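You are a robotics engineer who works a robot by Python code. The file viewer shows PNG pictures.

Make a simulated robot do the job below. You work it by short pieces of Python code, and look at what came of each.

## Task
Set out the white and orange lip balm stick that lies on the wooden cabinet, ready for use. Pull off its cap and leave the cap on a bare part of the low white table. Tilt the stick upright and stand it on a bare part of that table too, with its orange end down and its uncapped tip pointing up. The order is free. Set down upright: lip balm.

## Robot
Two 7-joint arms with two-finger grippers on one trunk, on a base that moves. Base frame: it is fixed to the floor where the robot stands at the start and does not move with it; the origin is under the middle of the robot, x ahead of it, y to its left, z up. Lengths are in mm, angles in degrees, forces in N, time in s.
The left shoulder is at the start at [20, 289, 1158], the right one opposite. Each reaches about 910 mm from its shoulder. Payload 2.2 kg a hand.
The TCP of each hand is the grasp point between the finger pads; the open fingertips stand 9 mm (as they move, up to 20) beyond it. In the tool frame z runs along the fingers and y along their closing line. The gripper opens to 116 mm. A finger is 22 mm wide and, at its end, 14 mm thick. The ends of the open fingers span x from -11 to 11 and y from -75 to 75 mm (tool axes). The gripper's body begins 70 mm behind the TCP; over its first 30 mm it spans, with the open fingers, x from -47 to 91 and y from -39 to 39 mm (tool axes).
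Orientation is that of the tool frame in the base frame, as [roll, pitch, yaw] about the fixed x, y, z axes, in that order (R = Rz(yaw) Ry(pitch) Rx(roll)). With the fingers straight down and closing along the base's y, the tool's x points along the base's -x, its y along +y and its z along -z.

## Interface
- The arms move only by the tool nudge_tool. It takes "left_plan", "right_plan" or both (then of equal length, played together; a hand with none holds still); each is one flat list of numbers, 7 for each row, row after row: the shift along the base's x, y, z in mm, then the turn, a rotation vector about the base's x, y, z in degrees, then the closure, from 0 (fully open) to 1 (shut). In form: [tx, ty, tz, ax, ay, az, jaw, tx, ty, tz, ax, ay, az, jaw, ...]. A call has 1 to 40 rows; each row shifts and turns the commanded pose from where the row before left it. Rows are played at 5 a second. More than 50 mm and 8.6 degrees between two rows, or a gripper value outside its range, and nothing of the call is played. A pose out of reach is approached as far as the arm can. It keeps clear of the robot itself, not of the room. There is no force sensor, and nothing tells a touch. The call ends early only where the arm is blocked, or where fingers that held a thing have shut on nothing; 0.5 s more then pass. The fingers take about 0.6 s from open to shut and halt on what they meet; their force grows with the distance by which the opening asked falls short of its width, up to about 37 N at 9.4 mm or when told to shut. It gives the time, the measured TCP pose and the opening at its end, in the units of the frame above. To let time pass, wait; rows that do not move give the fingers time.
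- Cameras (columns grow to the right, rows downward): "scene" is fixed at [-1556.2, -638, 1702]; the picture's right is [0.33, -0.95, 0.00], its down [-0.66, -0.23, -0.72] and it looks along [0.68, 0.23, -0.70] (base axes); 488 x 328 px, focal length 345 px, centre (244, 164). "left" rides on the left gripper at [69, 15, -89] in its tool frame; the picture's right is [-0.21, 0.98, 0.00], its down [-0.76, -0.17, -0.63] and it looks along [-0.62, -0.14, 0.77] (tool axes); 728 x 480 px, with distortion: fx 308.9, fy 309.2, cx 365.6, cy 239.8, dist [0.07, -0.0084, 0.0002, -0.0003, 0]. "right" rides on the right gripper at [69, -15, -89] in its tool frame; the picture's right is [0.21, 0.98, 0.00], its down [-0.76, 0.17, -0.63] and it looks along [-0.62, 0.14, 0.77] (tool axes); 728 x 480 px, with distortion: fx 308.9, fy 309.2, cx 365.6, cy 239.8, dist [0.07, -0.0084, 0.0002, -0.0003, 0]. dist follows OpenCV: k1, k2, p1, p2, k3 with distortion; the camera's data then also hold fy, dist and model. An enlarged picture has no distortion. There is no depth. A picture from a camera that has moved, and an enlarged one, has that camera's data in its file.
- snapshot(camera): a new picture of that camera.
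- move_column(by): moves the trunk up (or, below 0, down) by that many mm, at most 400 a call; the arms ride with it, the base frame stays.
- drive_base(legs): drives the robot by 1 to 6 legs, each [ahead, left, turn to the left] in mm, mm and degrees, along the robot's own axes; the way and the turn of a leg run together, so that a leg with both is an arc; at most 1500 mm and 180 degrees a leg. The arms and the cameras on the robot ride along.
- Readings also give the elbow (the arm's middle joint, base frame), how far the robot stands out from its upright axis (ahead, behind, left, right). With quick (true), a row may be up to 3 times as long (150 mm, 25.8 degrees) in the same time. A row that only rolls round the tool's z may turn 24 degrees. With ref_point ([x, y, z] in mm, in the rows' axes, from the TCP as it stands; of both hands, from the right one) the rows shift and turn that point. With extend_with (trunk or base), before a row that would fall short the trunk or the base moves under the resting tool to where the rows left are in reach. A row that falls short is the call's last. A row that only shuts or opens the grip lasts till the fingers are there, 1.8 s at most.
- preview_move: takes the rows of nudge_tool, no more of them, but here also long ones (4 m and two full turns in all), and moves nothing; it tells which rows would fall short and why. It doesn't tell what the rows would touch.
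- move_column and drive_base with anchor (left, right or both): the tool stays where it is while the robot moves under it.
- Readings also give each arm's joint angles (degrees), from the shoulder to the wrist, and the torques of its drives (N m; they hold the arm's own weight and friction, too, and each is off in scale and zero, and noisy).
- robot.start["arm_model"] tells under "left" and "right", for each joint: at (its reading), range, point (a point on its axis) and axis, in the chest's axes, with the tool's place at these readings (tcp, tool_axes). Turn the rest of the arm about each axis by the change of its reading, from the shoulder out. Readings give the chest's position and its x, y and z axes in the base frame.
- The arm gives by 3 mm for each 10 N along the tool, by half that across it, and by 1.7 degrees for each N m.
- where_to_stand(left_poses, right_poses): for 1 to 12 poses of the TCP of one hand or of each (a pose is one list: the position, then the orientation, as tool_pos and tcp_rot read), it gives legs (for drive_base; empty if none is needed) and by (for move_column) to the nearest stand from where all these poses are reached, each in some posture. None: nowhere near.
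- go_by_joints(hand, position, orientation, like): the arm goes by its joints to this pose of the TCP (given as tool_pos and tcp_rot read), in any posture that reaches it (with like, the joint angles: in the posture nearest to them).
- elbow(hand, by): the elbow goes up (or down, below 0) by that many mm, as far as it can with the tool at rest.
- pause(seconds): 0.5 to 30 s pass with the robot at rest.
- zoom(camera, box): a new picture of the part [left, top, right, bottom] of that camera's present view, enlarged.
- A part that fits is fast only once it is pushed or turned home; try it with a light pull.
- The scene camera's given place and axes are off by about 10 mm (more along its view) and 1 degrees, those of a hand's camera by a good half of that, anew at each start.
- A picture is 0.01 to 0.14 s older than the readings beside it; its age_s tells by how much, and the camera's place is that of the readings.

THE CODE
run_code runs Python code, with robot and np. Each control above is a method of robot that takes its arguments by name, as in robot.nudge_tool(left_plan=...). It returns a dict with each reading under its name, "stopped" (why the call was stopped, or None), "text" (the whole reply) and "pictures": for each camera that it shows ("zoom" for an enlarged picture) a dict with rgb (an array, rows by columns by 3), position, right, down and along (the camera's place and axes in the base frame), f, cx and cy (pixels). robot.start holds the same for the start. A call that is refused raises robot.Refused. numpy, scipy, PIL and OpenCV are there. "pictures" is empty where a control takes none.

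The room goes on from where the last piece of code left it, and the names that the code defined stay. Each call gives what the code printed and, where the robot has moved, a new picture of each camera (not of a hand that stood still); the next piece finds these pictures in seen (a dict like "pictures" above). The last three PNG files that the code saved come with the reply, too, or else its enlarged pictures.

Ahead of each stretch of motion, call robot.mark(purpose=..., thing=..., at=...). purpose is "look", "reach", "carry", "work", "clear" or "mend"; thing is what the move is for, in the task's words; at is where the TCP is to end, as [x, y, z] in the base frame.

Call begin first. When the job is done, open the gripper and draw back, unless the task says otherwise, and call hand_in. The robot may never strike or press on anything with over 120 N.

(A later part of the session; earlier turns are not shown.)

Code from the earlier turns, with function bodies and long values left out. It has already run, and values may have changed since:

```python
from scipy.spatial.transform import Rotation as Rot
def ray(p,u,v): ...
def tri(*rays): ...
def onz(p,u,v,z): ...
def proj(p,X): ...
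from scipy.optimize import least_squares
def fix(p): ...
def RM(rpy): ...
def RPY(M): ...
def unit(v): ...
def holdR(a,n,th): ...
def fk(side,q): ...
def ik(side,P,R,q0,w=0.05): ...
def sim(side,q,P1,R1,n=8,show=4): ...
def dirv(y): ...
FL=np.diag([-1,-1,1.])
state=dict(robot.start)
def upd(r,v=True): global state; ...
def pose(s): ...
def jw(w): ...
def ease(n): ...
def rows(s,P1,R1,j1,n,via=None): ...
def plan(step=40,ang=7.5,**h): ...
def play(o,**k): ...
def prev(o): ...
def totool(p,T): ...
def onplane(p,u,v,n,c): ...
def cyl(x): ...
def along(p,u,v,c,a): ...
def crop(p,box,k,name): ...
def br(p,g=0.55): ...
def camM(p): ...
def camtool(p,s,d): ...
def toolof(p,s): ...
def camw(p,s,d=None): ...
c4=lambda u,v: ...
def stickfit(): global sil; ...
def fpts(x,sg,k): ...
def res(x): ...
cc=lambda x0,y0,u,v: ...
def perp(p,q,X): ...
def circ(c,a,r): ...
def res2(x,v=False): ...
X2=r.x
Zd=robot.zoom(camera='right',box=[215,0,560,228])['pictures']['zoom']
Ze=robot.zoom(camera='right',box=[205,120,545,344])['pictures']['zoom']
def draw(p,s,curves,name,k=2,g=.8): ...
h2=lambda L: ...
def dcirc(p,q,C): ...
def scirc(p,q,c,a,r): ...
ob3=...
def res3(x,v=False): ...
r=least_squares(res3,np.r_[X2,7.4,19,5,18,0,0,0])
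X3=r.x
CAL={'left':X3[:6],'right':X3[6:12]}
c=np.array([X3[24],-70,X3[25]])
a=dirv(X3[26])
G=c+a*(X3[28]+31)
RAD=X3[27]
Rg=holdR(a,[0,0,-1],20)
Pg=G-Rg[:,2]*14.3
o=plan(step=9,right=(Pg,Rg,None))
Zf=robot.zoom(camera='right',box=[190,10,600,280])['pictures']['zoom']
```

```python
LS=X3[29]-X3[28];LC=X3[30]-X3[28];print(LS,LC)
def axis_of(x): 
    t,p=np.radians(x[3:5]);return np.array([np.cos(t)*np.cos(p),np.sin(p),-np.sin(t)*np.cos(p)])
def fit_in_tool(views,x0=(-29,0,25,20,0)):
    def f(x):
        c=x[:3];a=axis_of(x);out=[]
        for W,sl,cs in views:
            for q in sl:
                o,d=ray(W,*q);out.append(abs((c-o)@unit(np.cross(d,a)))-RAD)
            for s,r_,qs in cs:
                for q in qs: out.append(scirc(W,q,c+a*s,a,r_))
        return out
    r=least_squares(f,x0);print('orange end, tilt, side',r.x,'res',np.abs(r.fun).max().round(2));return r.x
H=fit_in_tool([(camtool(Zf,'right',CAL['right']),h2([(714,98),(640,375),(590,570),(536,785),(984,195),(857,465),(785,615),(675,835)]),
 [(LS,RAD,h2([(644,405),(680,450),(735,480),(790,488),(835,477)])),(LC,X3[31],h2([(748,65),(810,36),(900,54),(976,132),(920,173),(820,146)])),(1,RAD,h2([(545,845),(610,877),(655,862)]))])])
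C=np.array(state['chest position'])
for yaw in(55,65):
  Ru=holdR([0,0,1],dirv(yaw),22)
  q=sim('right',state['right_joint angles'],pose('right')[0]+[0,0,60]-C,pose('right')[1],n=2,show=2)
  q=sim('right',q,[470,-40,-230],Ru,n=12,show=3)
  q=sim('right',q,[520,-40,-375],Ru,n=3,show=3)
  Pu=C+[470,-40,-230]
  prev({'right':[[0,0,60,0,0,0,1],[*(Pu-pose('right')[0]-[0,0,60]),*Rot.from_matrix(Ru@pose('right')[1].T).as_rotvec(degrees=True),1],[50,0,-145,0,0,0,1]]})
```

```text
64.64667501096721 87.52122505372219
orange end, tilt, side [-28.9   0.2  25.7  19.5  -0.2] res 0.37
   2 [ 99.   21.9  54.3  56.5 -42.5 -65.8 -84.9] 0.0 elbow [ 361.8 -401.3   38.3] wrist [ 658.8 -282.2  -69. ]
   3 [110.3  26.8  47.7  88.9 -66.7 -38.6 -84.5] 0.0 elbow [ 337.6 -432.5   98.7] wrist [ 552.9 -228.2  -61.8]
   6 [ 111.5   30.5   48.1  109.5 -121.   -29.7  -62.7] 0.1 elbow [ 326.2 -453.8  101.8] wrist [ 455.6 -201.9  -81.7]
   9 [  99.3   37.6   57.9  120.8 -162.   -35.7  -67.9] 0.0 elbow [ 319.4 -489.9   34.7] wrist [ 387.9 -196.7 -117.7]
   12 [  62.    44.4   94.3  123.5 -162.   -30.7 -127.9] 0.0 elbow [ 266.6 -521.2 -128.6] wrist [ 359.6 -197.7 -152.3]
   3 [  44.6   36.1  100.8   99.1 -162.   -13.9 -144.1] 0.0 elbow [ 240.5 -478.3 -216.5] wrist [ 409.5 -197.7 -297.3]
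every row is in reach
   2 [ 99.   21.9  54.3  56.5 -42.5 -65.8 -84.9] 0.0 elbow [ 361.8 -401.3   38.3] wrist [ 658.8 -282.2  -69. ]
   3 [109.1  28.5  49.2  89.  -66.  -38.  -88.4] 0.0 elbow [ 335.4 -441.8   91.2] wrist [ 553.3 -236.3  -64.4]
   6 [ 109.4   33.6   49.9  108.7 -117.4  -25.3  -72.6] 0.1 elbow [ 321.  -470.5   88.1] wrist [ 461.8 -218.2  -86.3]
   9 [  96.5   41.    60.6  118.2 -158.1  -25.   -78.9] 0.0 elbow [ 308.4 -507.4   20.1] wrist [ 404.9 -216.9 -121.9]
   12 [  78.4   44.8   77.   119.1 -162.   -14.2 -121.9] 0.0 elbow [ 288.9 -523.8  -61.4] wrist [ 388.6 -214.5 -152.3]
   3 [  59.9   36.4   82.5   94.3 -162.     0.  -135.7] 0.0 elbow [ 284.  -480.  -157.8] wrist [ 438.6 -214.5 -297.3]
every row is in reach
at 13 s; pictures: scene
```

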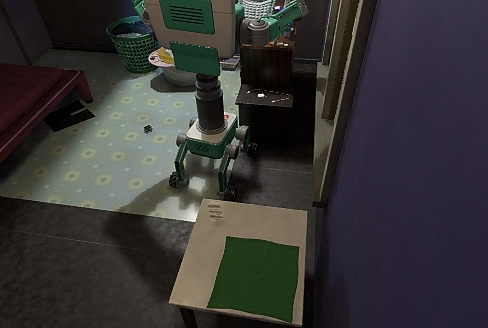

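```python
for yr in(70,80,90):
    Ru=holdR([0,0,1],dirv(yr),19.5)
    q,e=ik('right',np.array([505,-55,-230.]),Ru,np.array([105,18,38,95,-125,25,-135.]));print('R',yr,q,round(e,1),fk('right',q)[2][3])
    sim('right',q,[505,-55,-385],Ru,n=3,show=3)
for yl in(-80,-90,-100):
    Rl=holdR([0,0,1],dirv(yl),55)@FL
    q,e=ik('left',np.array([505,-30,-178.]),Rl,np.array([128,5,22,97,55,-33,-128.]));print('L',yl,q,round(e,1),fk('left',q)[2][3])
    sim('left',q,[505,60,-395],Rl,n=3,show=3)
for yl in(-50,-60,-70):
    Rl=holdR([0,0,1],dirv(yl),55)@FL;print('L',yl)
    q=sim('left',state['left_joint angles'],[505,-30,-178],Rl,n=8,show=8);sim('left',q,[505,60,-395],Rl,n=3,show=3)
def leg(p0,p1):
    th=np.radians(p1[2]-p0[2]);h=np.radians(p0[2]);d=np.array([[np.cos(h),np.sin(h)],[-np.sin(h),np.cos(h)]])@(np.array(p1[:2])-p0[:2])
    V=np.eye(2) if abs(th)<1e-6 else np.array([[np.sin(th),np.cos(th)-1],[1-np.cos(th),np.sin(th)]])/th
    return [*map(float,np.linalg.solve(V,d)),float(np.degrees(th))]
def clear(p0,legs,polys):
    p=np.array(p0,float);E=[np.vstack([np.linspace(P[i-1],P[i],30) for i in range(len(P))]) for P in polys];m=[1e9]*len(E)
    for l in legs:
        for i in range(100):
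            h=np.radians(p[2]+l[2]/200);M=np.array([[np.cos(h),-np.sin(h)],[np.sin(h),np.cos(h)]]);p[:2]+=M@l[:2]/100;p[2]+=l[2]/100
            for k,e in enumerate(E): m[k]=min(m[k],np.linalg.norm(np.maximum(np.abs((e-p[:2])@M)-[295,250],0),axis=1).min())
    return p,np.array(m)
polys=[[(-588,-58),(-494,-559),(-1039,-653),(-1127,-152)],[(364,-270),(300,112),(537,145),(603,-220)],[(200,780),(250,780),(225,840)]]
p0=state['robot x, y, heading']
for via in([-500,450,-40],[-560,450,-80],[-500,430,-60]):
    L=[leg(p0,via),leg(via,[-968,300,-80])];print(np.array(L),clear(p0,L,polys))
```

```text
R 70 [  84.9   43.6   69.5  109.7 -133.8    1.8 -148.5] 0.1 [ 298.1 -518.6  -34. ]
   3 [  64.9   37.2   72.7   92.4 -139.2   11.3 -157.3] 0.0 elbow [ 291.7 -485.1 -137.2] wrist [ 438.  -238.9 -315.7]
R 80 [ 103.    33.    44.4  103.2 -125.    24.1 -149.3] 0.0 [ 330.  -469.    51.6]
   3 [  82.    27.3   46.1   85.8 -126.3   31.  -158.6] 0.0 elbow [ 344.  -435.6  -65.7] wrist [ 471.  -247.7 -315.7]
R 90 [ 106.7   26.    36.4   95.8 -132.9   38.6 -140.8] 0.0 [ 344.2 -432.    74.2]
   3 [  85.4   20.8   37.9   78.  -133.6   43.3 -149.5] 0.0 elbow [ 360.4 -400.2  -50. ] wrist [ 505.  -250.7 -315.7]
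L -80 [ 136.7  -13.6   19.3   97.4   57.3  -30.5 -106.2] 0.0 [277.8 192.6 237.4]
   3 [ 104.6    5.    23.2   92.    55.4  -13.1 -134. ] 0.0 elbow [375.  307.7  66.6] wrist [ 484.3  177.2 -224.9]
L -90 [ 134.5  -13.6   18.    92.9   51.2  -38.  -109. ] 0.0 [286.7 193.5 227.5]
   3 [ 105.4   -0.1   17.3   87.4   50.3  -24.1 -132.8] 0.0 elbow [374.7 278.4  70.2] wrist [ 504.9  179.  -224.9]
L -100 [ 132.1  -13.7   17.1   87.9   45.5  -45.4 -112.2] 0.0 [296.  193.1 215.7]
   3 [ 104.7   -3.1   14.    82.4   44.1  -32.9 -132.6] 0.0 elbow [374.7 260.8  65.2] wrist [ 525.6  177.2 -224.9]
L -50
   8 [ 122.     9.8   51.2  106.2   82.7   26.  -126.1] 0.0 elbow [333.6 326.5 177.8] wrist [428.4  61.1  -7.9]
   3 [  90.9   22.3   50.3  102.    39.6   27.1 -114. ] 0.0 elbow [362.2 404.4 -11.9] wrist [ 428.4  151.1 -224.9]
L -60
   8 [ 118.2   13.6   54.4  104.1   94.2   25.8 -149.8] 0.0 elbow [341.2 348.8 156.4] wrist [445.4  73.   -7.9]
   3 [  90.5   23.7   51.    99.4   53.7   20.6 -137.2] 0.0 elbow [359.4 412.2 -14.1] wrist [ 445.5  163.  -224.9]
L -70
   8 [ 104.4   20.8   70.6  101.2   95.1   39.2 -170. ] 0.4 elbow [358.1 390.   79.7] wrist [463.8  81.7  -7.9]
   3 [  91.6   23.1   49.4   96.    79.7   15.3 -170. ] 0.1 elbow [360.8 409.   -8.2] wrist [ 464.2  171.8 -224.9]
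[[-564.3  127.   -39.8]
 [-106.2 -490.2  -40. ]] (array([-968.,  300.,  -80.]), array([ 44.8,  34.3, 387.2]))
[[-660.2 -120.4  -79.8]
 [  76.9 -427.8    0. ]] (array([-968.,  300.,  -80.]), array([ 11.3,  35.3, 390.4]))
[[-582.3    9.6  -59.8]
 [ -38.1 -486.7  -20. ]] (array([-968.,  300.,  -80.]), array([ 85.1,  34.5, 388.7]))
at 13 s; pictures: none, as the robot has not moved
```

```python
C=np.array(state['chest position']);hd=state['robot x, y, heading'][2]
Ru=holdR([0,0,1],dirv(85+hd),19.5);Pu=C+[505,-55,-230]
P0,Ra=pose('right');q0=np.array(state['right_joint angles'])
q1,_=ik('right',Pu-C,Ru,np.array([105,29,40,99,-129,31,-145.]))
n=22;u=ease(n);Pl=P0+[0,0,45]
Xs=[P0,P0+[0,0,6],P0+[0,0,22],Pl];Rs=[Ra]*4
e0=Rot.from_matrix(Ra@fk('right',q0)[1].T).as_rotvec()
u=np.r_[0,np.cumsum(np.minimum(1,np.r_[0.5,0.8,np.ones(n-6),.85,.65,.45,.2]))];u/=u[-1]
for t in u[1:]:
    Xs.append((1-t)**2*Pl+2*t*(1-t)*(Pl+[-45,15,60])+t*t*Pu)
    Rs.append(Rot.from_rotvec(e0*(1-t)).as_matrix()@fk('right',q0+(q1-q0)*t)[1])
def torows(Xs,Rs,j): return np.array([[*(Xs[i+1]-Xs[i]),*Rot.from_matrix(Rs[i+1]@Rs[i].T).as_rotvec(degrees=True),j if np.isscalar(j) else j[i]] for i in range(len(Xs)-1)])
rr_=torows(Xs,Rs,1.0);print(np.linalg.norm(rr_[:,:3],axis=1),np.linalg.norm(rr_[:,3:6],axis=1))
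q=q0
for X,R in zip(Xs,Rs): q,e=ik('right',X-C,R,q)
print(q,e)
def stick_world(T=None):
    t,R=T or pose('right');return t+R@H[:3],R@axis_of(H)
b,aw=stick_world((Pu,Ru));Rl=holdR([0,0,1],dirv(-55+hd),55)@FL
Pc=b+aw*(LS+11)-Rl[:,2]*12;print(b,aw,Pc)
lr_=np.vstack([np.zeros((3,7)),rows('left',Pc-Rl[:,2]*70,Rl,jw(42),n,via=[400,330,900])])
o={'right':rr_,'left':lr_};print(np.linalg.norm(lr_[:,:3],axis=1).max())
if prev(o).startswith('every') and np.linalg.norm(rr_[:,3:6],axis=1).max()<8.5:
    robot.mark(purpose='carry',thing='lip balm stick',at=Pu.tolist());play(o)
```

```text
[ 6.  16.  23.   3.9  6.3  8.   8.2  8.4  8.7  9.1  9.6 10.  10.6 11.1
 11.7 12.3 13.  13.6 14.3 15.  15.7 13.9 11.   7.8  3.5] [0.  0.  0.  4.  6.5 8.2 8.4 8.5 8.6 8.7 8.8 8.8 8.9 8.9 9.  9.  9.  9.
 9.  8.9 8.9 7.5 5.8 4.  1.8]
[  93.8   37.9   58.2   99.7 -162.    23.4 -119.8] 0.001953239129617662
[486.3 101.9 741.3] [-0.  0.  1.] [482.1 107.6 826.7]
28.939050252657417
every row is in reach
at 13 s; pictures: scene
```

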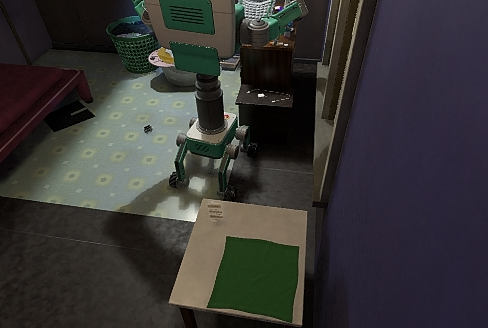

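```python
def box(x,y,z,s=12): return np.array([[a_,b_,c_] for a_ in np.linspace(*x,max(2,int((x[1]-x[0])/s)+1)) for b_ in np.linspace(*y,max(2,int((y[1]-y[0])/s)+1)) for c_ in np.linspace(*z,max(2,int((z[1]-z[0])/s)+1))])
def handpts(s,w):
    sg=1 if s=='left' else -1;h=w/2
    return np.vstack([box((-47,40),(-39,39),(-130,-70)),box((40,91),(15*sg-20,15*sg+20),(-120,-72)),box((-45,45),(-45,45),(-230,-130),20),
      box((-11,11),(h,h+16),(-20,19),6),box((-11,11),(-h-16,-h),(-20,19),6),box((-13,13),(h+5,h+36),(-70,-15),8),box((-13,13),(-h-36,-h-5),(-70,-15),8)])
from scipy.spatial import cKDTree
N=27;n=24
u=np.r_[0,0,0,0,np.cumsum(np.r_[0.35,0.7,np.ones(n-5),.8,.55,.25])];u/=u[-1]
v=np.r_[0,np.cumsum(np.r_[0.3,0.9,1.4,1.7,np.linspace(1.8,0.25,N-4)])];v/=v[-1]
B1,B2=P0+[0,0,120],P0+[-90,30,115]
Xs=[(1-t)**3*P0+3*t*(1-t)**2*B1+3*t*t*(1-t)*B2+t**3*Pu for t in v]
Rs=[Rot.from_rotvec(e0*(1-t)).as_matrix()@fk('right',q0+(q1-q0)*t)[1] for t in u]
rr_=torows(Xs,Rs,1.0);print(np.linalg.norm(rr_[:,:3],axis=1),np.linalg.norm(rr_[:,3:6],axis=1).max())
lr_=rows('left',Pc-Rl[:,2]*70,Rl,jw(42),N,via=[380,330,900])
hp=handpts('right',18);hl=handpts('left',42);Lp,LR=pose('left');cl=[]
for i,(X,R) in enumerate(zip(Xs[1:],Rs[1:])):
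    W=hp@R.T+X;Lp=Lp+lr_[i,:3];LR=Rot.from_rotvec(lr_[i,3:6],degrees=True).as_matrix()@LR
    db=np.linalg.norm(np.maximum(np.abs(W-[850,-100,720])-[125,70,65],0),axis=1).min()
    cl.append((db,W[:,2].min()-659,cKDTree(W).query(hl@LR.T+Lp)[0].min()))
cl=np.array(cl);print(cl.T)
o={'right':rr_,'left':lr_}
if prev(o).startswith('every') and np.linalg.norm(rr_[:,3:6],axis=1).max()<8.55 and cl[:,0].min()>25 and cl[:,2].min()>35:
    robot.mark(purpose='carry',thing='lip balm stick',at=Pu.tolist());play(o)
```

```text
[ 3.8 11.  15.7 17.1 16.2 14.3 13.  12.3 11.9 11.8 11.8 11.8 11.8 11.7
 11.5 11.3 11.  10.6 10.1  9.6  8.9  8.2  7.4  6.6  5.7  4.7  3.7] 8.06590576995854
[[ 40.   42.5  44.   47.3  52.   62.5  77.5  93.6 109.6 125.1 135.9 147.4
  159.6 170.2 174.9 179.5 184.7 190.7 194.1 196.1 198.7 202.  206.  208.7
  208.2 206.4 206.5]
 [  5.9  16.9  32.5  48.5  62.3  72.9  81.4  88.2  93.3  95.7  97.3  98.1
   98.5  98.6  98.5  98.4  98.2  98.1  98.1  98.2  98.5  99.   99.6 100.5
   99.3  98.   97.2]
 [559.4 553.1 544.2 531.1 513.9 491.1 461.1 430.9 400.8 370.6 341.7 314.7
  290.  268.  248.8 225.4 200.8 178.4 154.8 132.8 114.3 100.9  89.8  75.9
   65.7  58.   51.7]]
every row is in reach
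{'stopped': None, 't': 19.8, 'left_tool_pos': [459.1, 138.2, 887.4], 'left_tcp_rot': [179.9, 34.9, 124.9], 'left_width': 40.8, 'left_joint angles': [129.2, 17.6, 53.8, 113.3, 95.0, 27.8, -140.9], 'left_joint torques': [21.93, 3.57, 8.97, -6.09, -0.36, -0.7, -0.04], 'left_elbow': [281.5, 518.9, 1221.8], 'right_tool_pos': [483.1, 87.1, 773.8], 'right_tcp_rot': [179.7, -70.5, 84.9], 'right_width': 15.4, 'right_joint angles': [100.0, 34.6, 49.1, 101.1, -143.0, 25.1, -135.5], 'right_joint torques': [19.18, -0.09, 8.33, -0.59, 0.63, 0.62, 0.21], 'right_elbow': [309.0, -333.2, 1044.6], "left joints allow a turn about the tool's z of": [30.0, -360.0], "right joints allow a turn about the tool's z of": [330.0, -50.0], 'trunk travel left (down, up)': [-151.0, 339.0], 'robot x, y, heading': [-23.3, 143.1, -0.2], 'stands out': [549.0, 292.0, 447.0, 560.0], 'chest position': [-20.1, 138.9, 1007.8]}
at 20 s; pictures: scene, right, left
```

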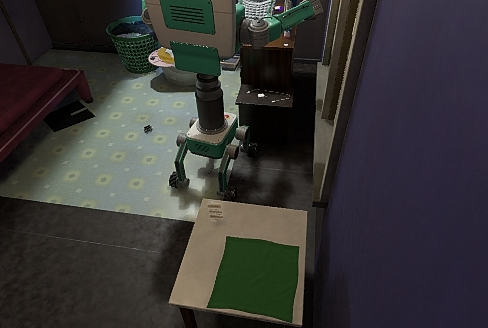

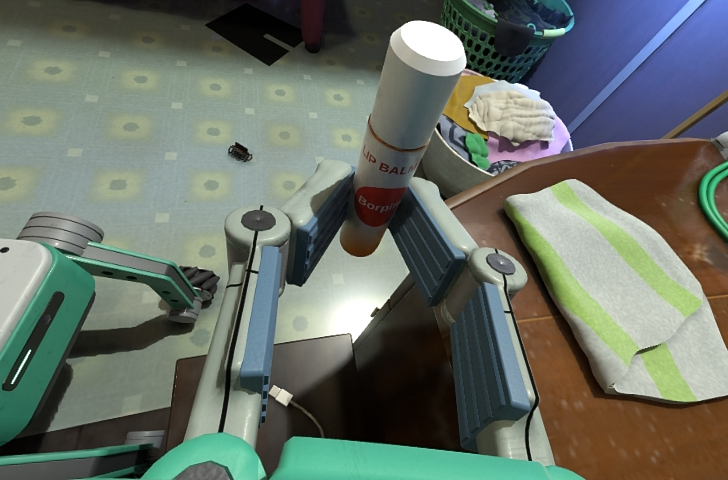

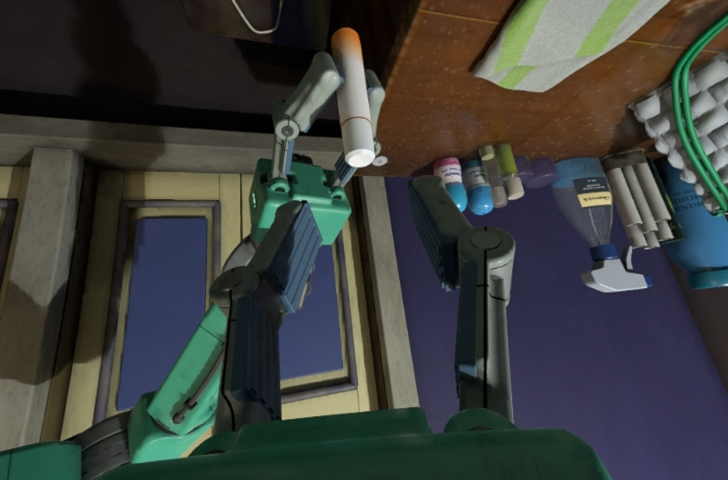

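```python
Zg=robot.zoom(camera='left',box=[235,15,480,177])['pictures']['zoom'];Rr3=seen['right']
robot.mark(purpose='carry',thing='lip balm stick',at=[-930,-210,620])
upd(robot.drive_base(legs=[leg(state['robot x, y, heading'],[-520,440,-62])]))
```

```text
{'stopped': None, 't': 23.5, 'left_tool_pos': [-302.5, 13.3, 885.8], 'left_tcp_rot': [179.8, 35.0, 62.8], 'left_width': 40.8, 'left_joint angles': [129.2, 17.7, 53.8, 113.4, 95.0, 27.8, -141.0], 'left_joint torques': [22.5, 3.5, 8.65, -5.86, -0.38, -0.63, 0.0], 'left_elbow': [-51.9, 343.8, 1218.6], 'right_tool_pos': [-336.4, -32.8, 774.6], 'right_tcp_rot': [179.7, -70.3, 22.7], 'right_width': 15.4, 'right_joint angles': [100.1, 34.5, 49.1, 101.0, -143.0, 25.0, -135.4], 'right_joint torques': [19.51, 0.34, 8.24, -0.65, 0.6, 0.63, 0.1], 'right_elbow': [-792.2, -73.9, 1042.9], 'trunk travel left (down, up)': [-152.0, 338.0], 'robot x, y, heading': [-528.3, 438.7, -62.2], 'stands out': [549.0, 309.0, 448.0, 559.0], 'chest position': [-525.0, 436.3, 1007.3], 'cut short': 'leg 1'}
at 24 s; pictures: scene, right, left, 044_zoom.png
```

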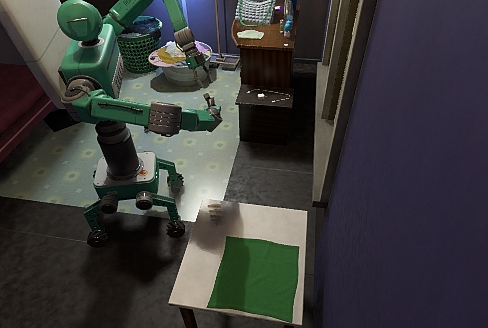

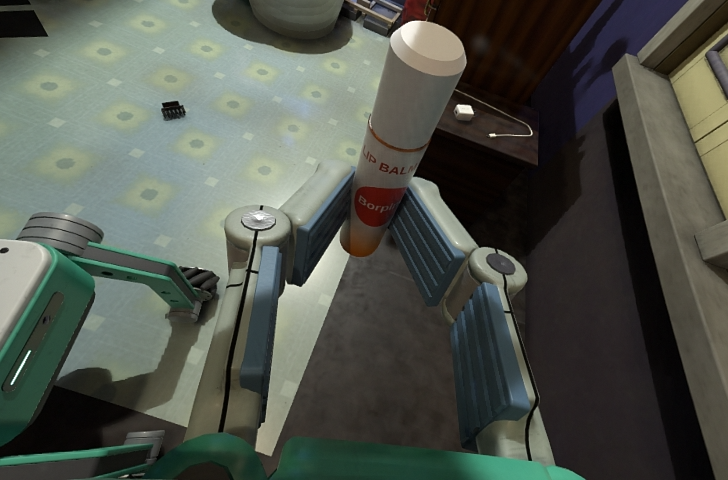

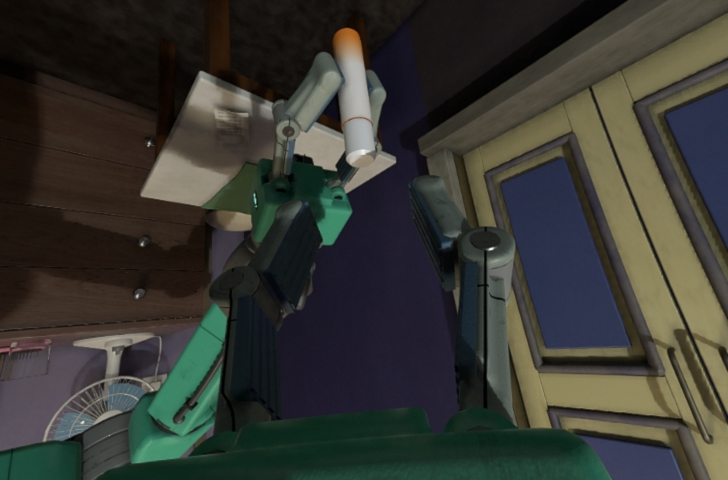

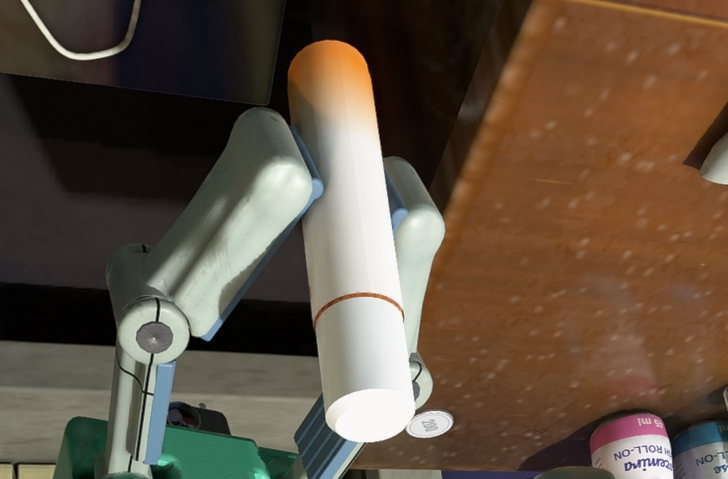

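```python
L4=seen['left'];S4=seen['scene']
Zh=robot.zoom(camera='left',box=[110,40,410,238])['pictures']['zoom']
draw(Zh,'left',[],'a.png',g=.55);draw(L4,'left',[],'b.png',g=.5)
Zi=robot.zoom(camera='scene',box=[70,150,330,328])['pictures']['zoom'];draw(Zi,None,[],'c.png',k=3,g=.6)
```

```text
at 24 s; pictures: a.png, b.png, c.png
```

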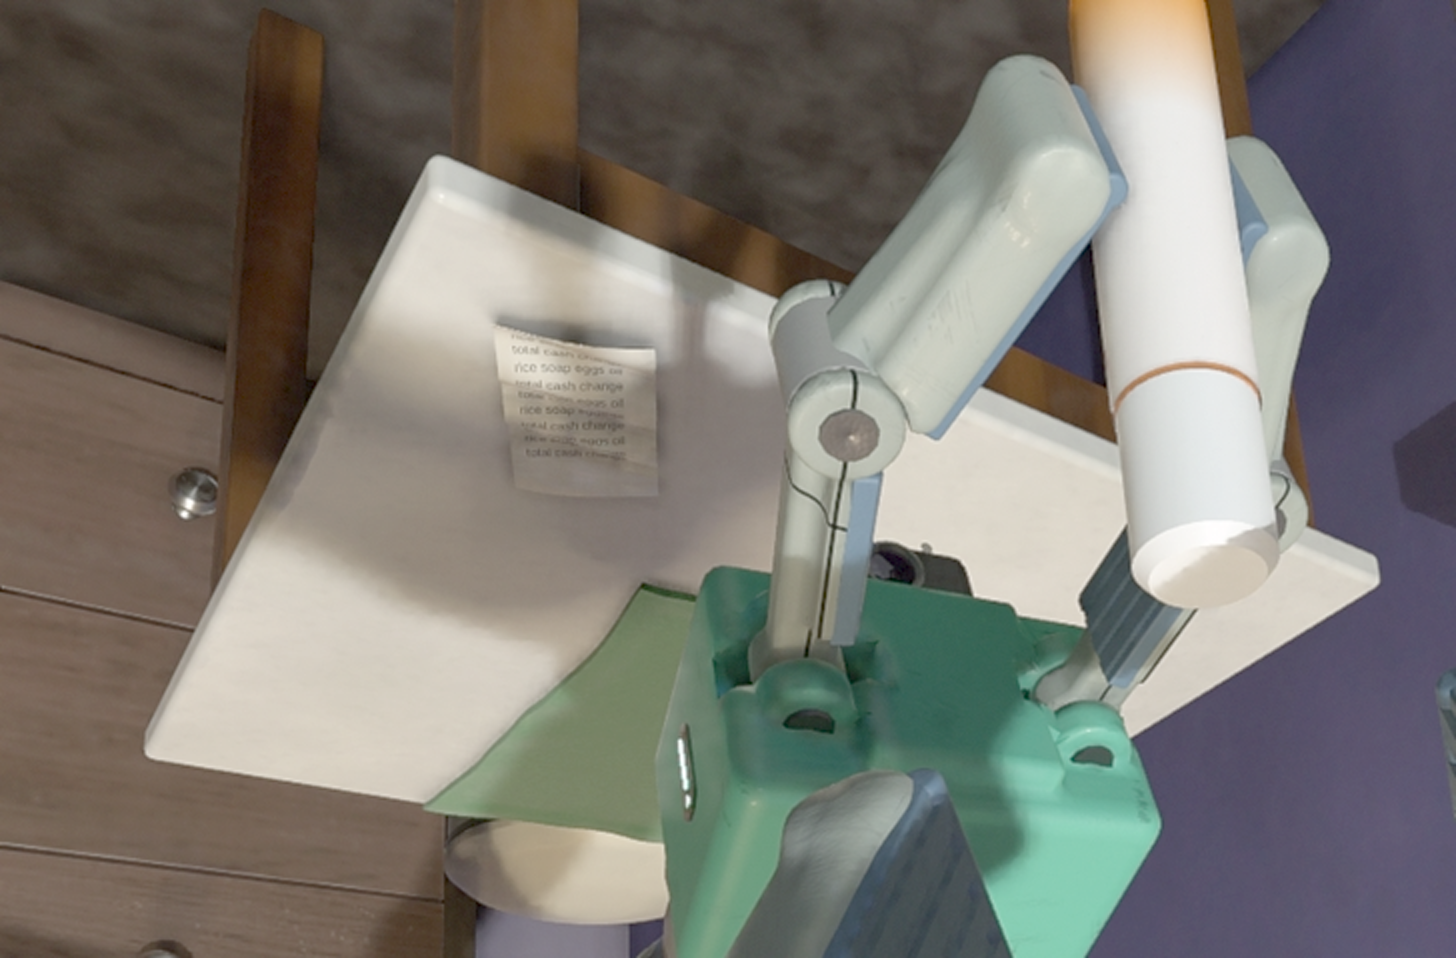

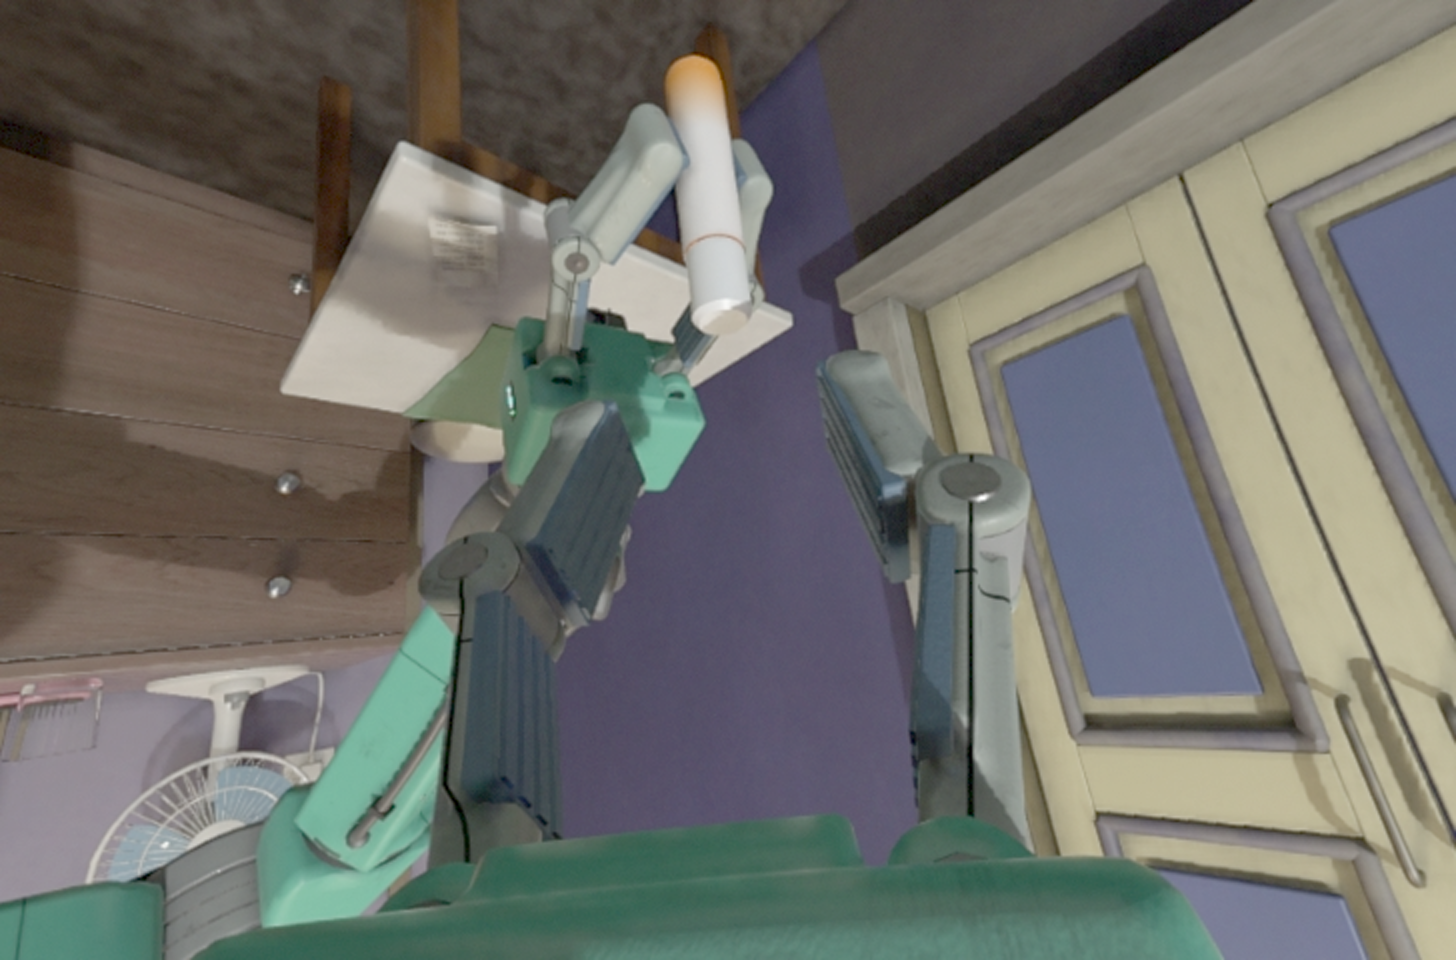

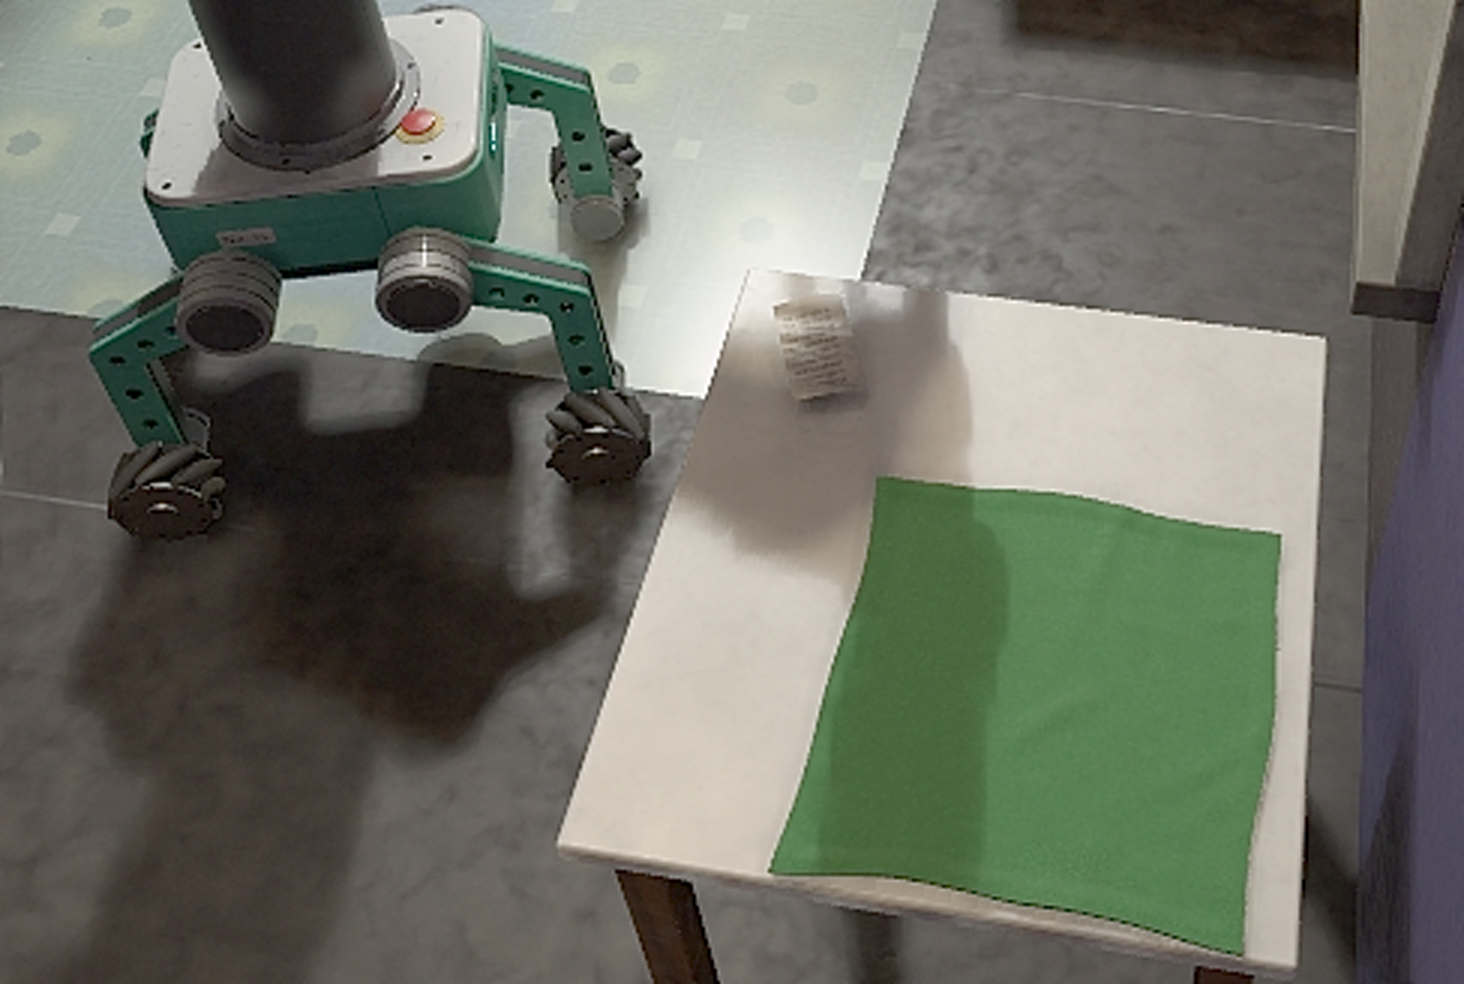

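```python
Wh=camw(Zh,'left');Wi=fix(Zi);W4=camw(L4,'left')
h3=lambda L:[((u+.5)/3-.5,(v+.5)/3-.5) for u,v in L]
for n,a_,b_ in zip(['cornerA','cornerB','cornerD','cloth1','cloth2','paper1','paper2','paper3'],h2([(440,190),(1380,580),(146,753),(641,587),(425,809),(495,330),(656,349),(516,487)]),h3([(749,269),(1327,338),(557,843),(877,477),(768,871),(773,305),(843,294),(795,398)])):
    X,e=tri(ray(Wh,*a_),ray(Wi,*b_));print(n,X,np.round(e,1))
print('drawers foot',[onz(W4,*q,0) for q in h2([(75,143),(312,220)])])
print('leg foot',onz(Wh,*h2([(265,10)])[0],0))
f0=onz(W4,*h2([(75,143)])[0],0);nn=dirv(10)
print('drawers top',[onplane(W4,*q,nn,nn@f0) for q in h2([(0,668),(400,640)])])
```

```text
cornerA [-658.3  -99.1  494.1] [0.9 0.9]
cornerB [-573.5 -565.7  495.1] [1. 1.]
cornerD [-1141.6  -183.2   494.2] [2.5 2.5]
cloth1 [-817.8 -277.3  501.7] [1.5 1.5]
cloth2 [-1115.5  -322.1   501.5] [1.9 1.9]
paper1 [-695.4 -138.4  505.9] [1.1 1.1]
paper2 [-665.9 -186.3  504.7] [1.9 1.9]
paper3 [-775.3 -191.8  507.2] [2.1 2.1]
drawers foot [array([-1475.6,    -7.9,     0. ]), array([-1414. ,  -296.4,     0. ])]
leg foot [-1085.3  -193.1     0. ]
drawers top [array([-1471.3,   -32.1,   796.1]), array([-1395.1,  -464.1,   799.7])]
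at 24 s; pictures: none, as the robot has not moved
```

```python
A_=np.array([-658.3,-99.1]);U=unit([-1141.6+658.3,-183.2+99.1]);V=np.array([-U[1],U[0]]);print(U,V)
polys=[[(-658,-99),(-573,-566),(-1057,-650),(-1142,-183)],[(-1520,350),(-1370,-464),(-1800,-540),(-1950,280)]]
p0=state['robot x, y, heading'];L=[leg(p0,[-734,275,-110])];pe,m=clear(p0,L,polys);print(L,pe,m)
if m[0]>30:
    robot.mark(purpose='carry',thing='lip balm stick',at=[-956,-182,625])
    r=upd(robot.drive_base(legs=L));print(r['text'][-400:])
    if not r['stopped']: r=upd(robot.move_column(by=-140))
```

```text
[-1.  -0.2] [ 0.2 -1. ]
[[153.75031233084982, -222.76190270655079, -47.8]] [-734.  275. -110.] [ 31.3 394.9]
{'stopped': None, 't': 26.6, 'left_tool_pos': [-892.1, -182.6, 885.7], 'left_tcp_rot': [179.7, 34.8, 15.6], 'left_width': 40.8, 'left_joint angles': [129.2, 17.7, 53.8, 113.4, 95.0, 27.8, -141.0], 'left_joint torques': [21.55, 3.32, 9.59, -6.43, -0.3, -0.58, 0.02], 'left_elbow': [-476.7, -142.9, 1218.8], 'right_tool_pos': [-947.2, -187.3, 773.8], 'right_tcp_rot': [179.6, -70.4, -24.3], 'right_width': 15.4, 'right_joint angles': [100.1, 34.5, 49.1, 101.1, -143.0, 25.0, -135.4], 'right_joint torques': [18.8, 0.61, 7.7, -1.03, 0.51, 0.9, 0.18], 'right_elbow': [-1288.9, 115.0, 1043.1], 'trunk travel left (down, up)': [-152.0, 338.0], 'robot x, y, heading': [-730.2, 274.2, -109.0], 'stands out': [549.0, 302.0, 448.0, 560.0], 'chest position': [-733.2, 269.5, 1007.2]}
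9.1, 101.1, -143.0, 25.0, -135.4]
right_joint torques: [18.8, 0.61, 7.7, -1.03, 0.51, 0.9, 0.18]
right_elbow: [-1288.9, 115.0, 1043.1]
trunk travel left (down, up): [-152.0, 338.0]
robot x, y, heading: [-730.2, 274.2, -109.0]
stands out: [549.0, 302.0, 448.0, 560.0]
chest position: [-733.2, 269.5, 1007.2]
chest axes: [[-0.3285, -0.9445, -0.0044], [0.9445, -0.3285, 0.0011], [-0.0025, -0.0038, 1.0]]
{'stopped': None, 't': 28.9, 'left_tool_pos': [-890.4, -181.5, 745.5], 'left_tcp_rot': [179.9, 35.0, 15.9], 'left_width': 40.8, 'left_joint angles': [129.3, 17.7, 53.9, 113.3, 95.1, 27.9, -141.1], 'left_joint torques': [22.02, 2.7, 8.32, -6.36, -0.45, -0.75, 0.02], 'left_elbow': [-474.0, -137.9, 1082.4], 'right_tool_pos': [-947.5, -188.8, 634.9], 'right_tcp_rot': [179.6, -70.4, -24.3], 'right_width': 15.4, 'right_joint angles': [100.2, 34.4, 49.0, 101.0, -142.9, 25.1, -135.4], 'right_joint torques': [18.67, -0.5, 8.07, -0.9, 0.53, 0.86, 0.13], 'right_elbow': [-1286.5, 112.3, 906.4], 'trunk travel left (down, up)': [-12.0, 478.0], 'robot x, y, heading': [-730.0, 274.1, -109.0], 'stands out': [549.0, 302.0, 448.0, 559.0], 'chest position': [-733.6, 270.3, 868.6]}
at 29 s; pictures: scene, right, left
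```

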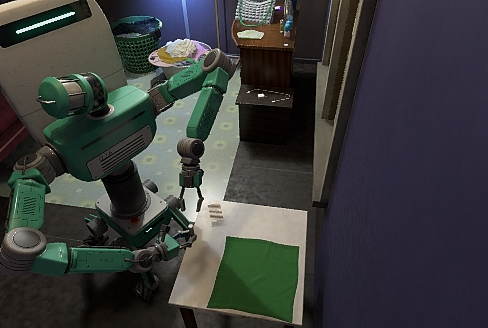

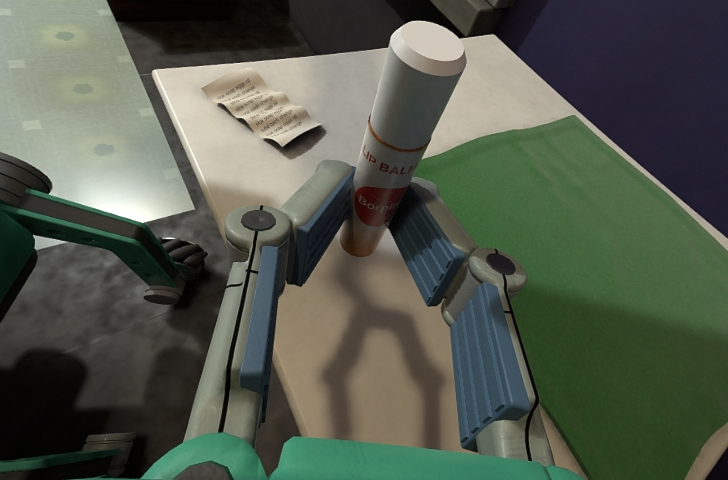

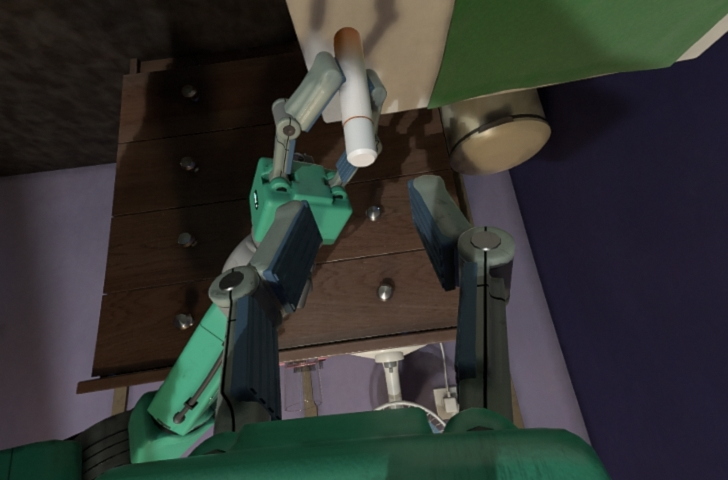

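```python
L5=seen['left'];R5=seen['right'];S5=seen['scene']
Zj=robot.zoom(camera='left',box=[235,15,480,177])['pictures']['zoom']
Zk=robot.zoom(camera='right',box=[135,40,355,185])['pictures']['zoom']
Zm=robot.zoom(camera='left',box=[200,150,530,368])['pictures']['zoom']
b,aw=stick_world();print(b,aw.round(3).tolist())
draw(Zj,'left',[circ(b+aw*s,aw,r_)[::8] for s,r_ in((0,RAD),(LS,RAD),(LC,7.1))],'a.png',g=.6)
draw(Zk,'right',[],'b.png');draw(Zm,'left',[],'c.png',g=.5)
```

```text
[-934.4 -195.2  599. ] [0.004, 0.004, 1.0]
at 29 s; pictures: a.png, b.png, c.png
```

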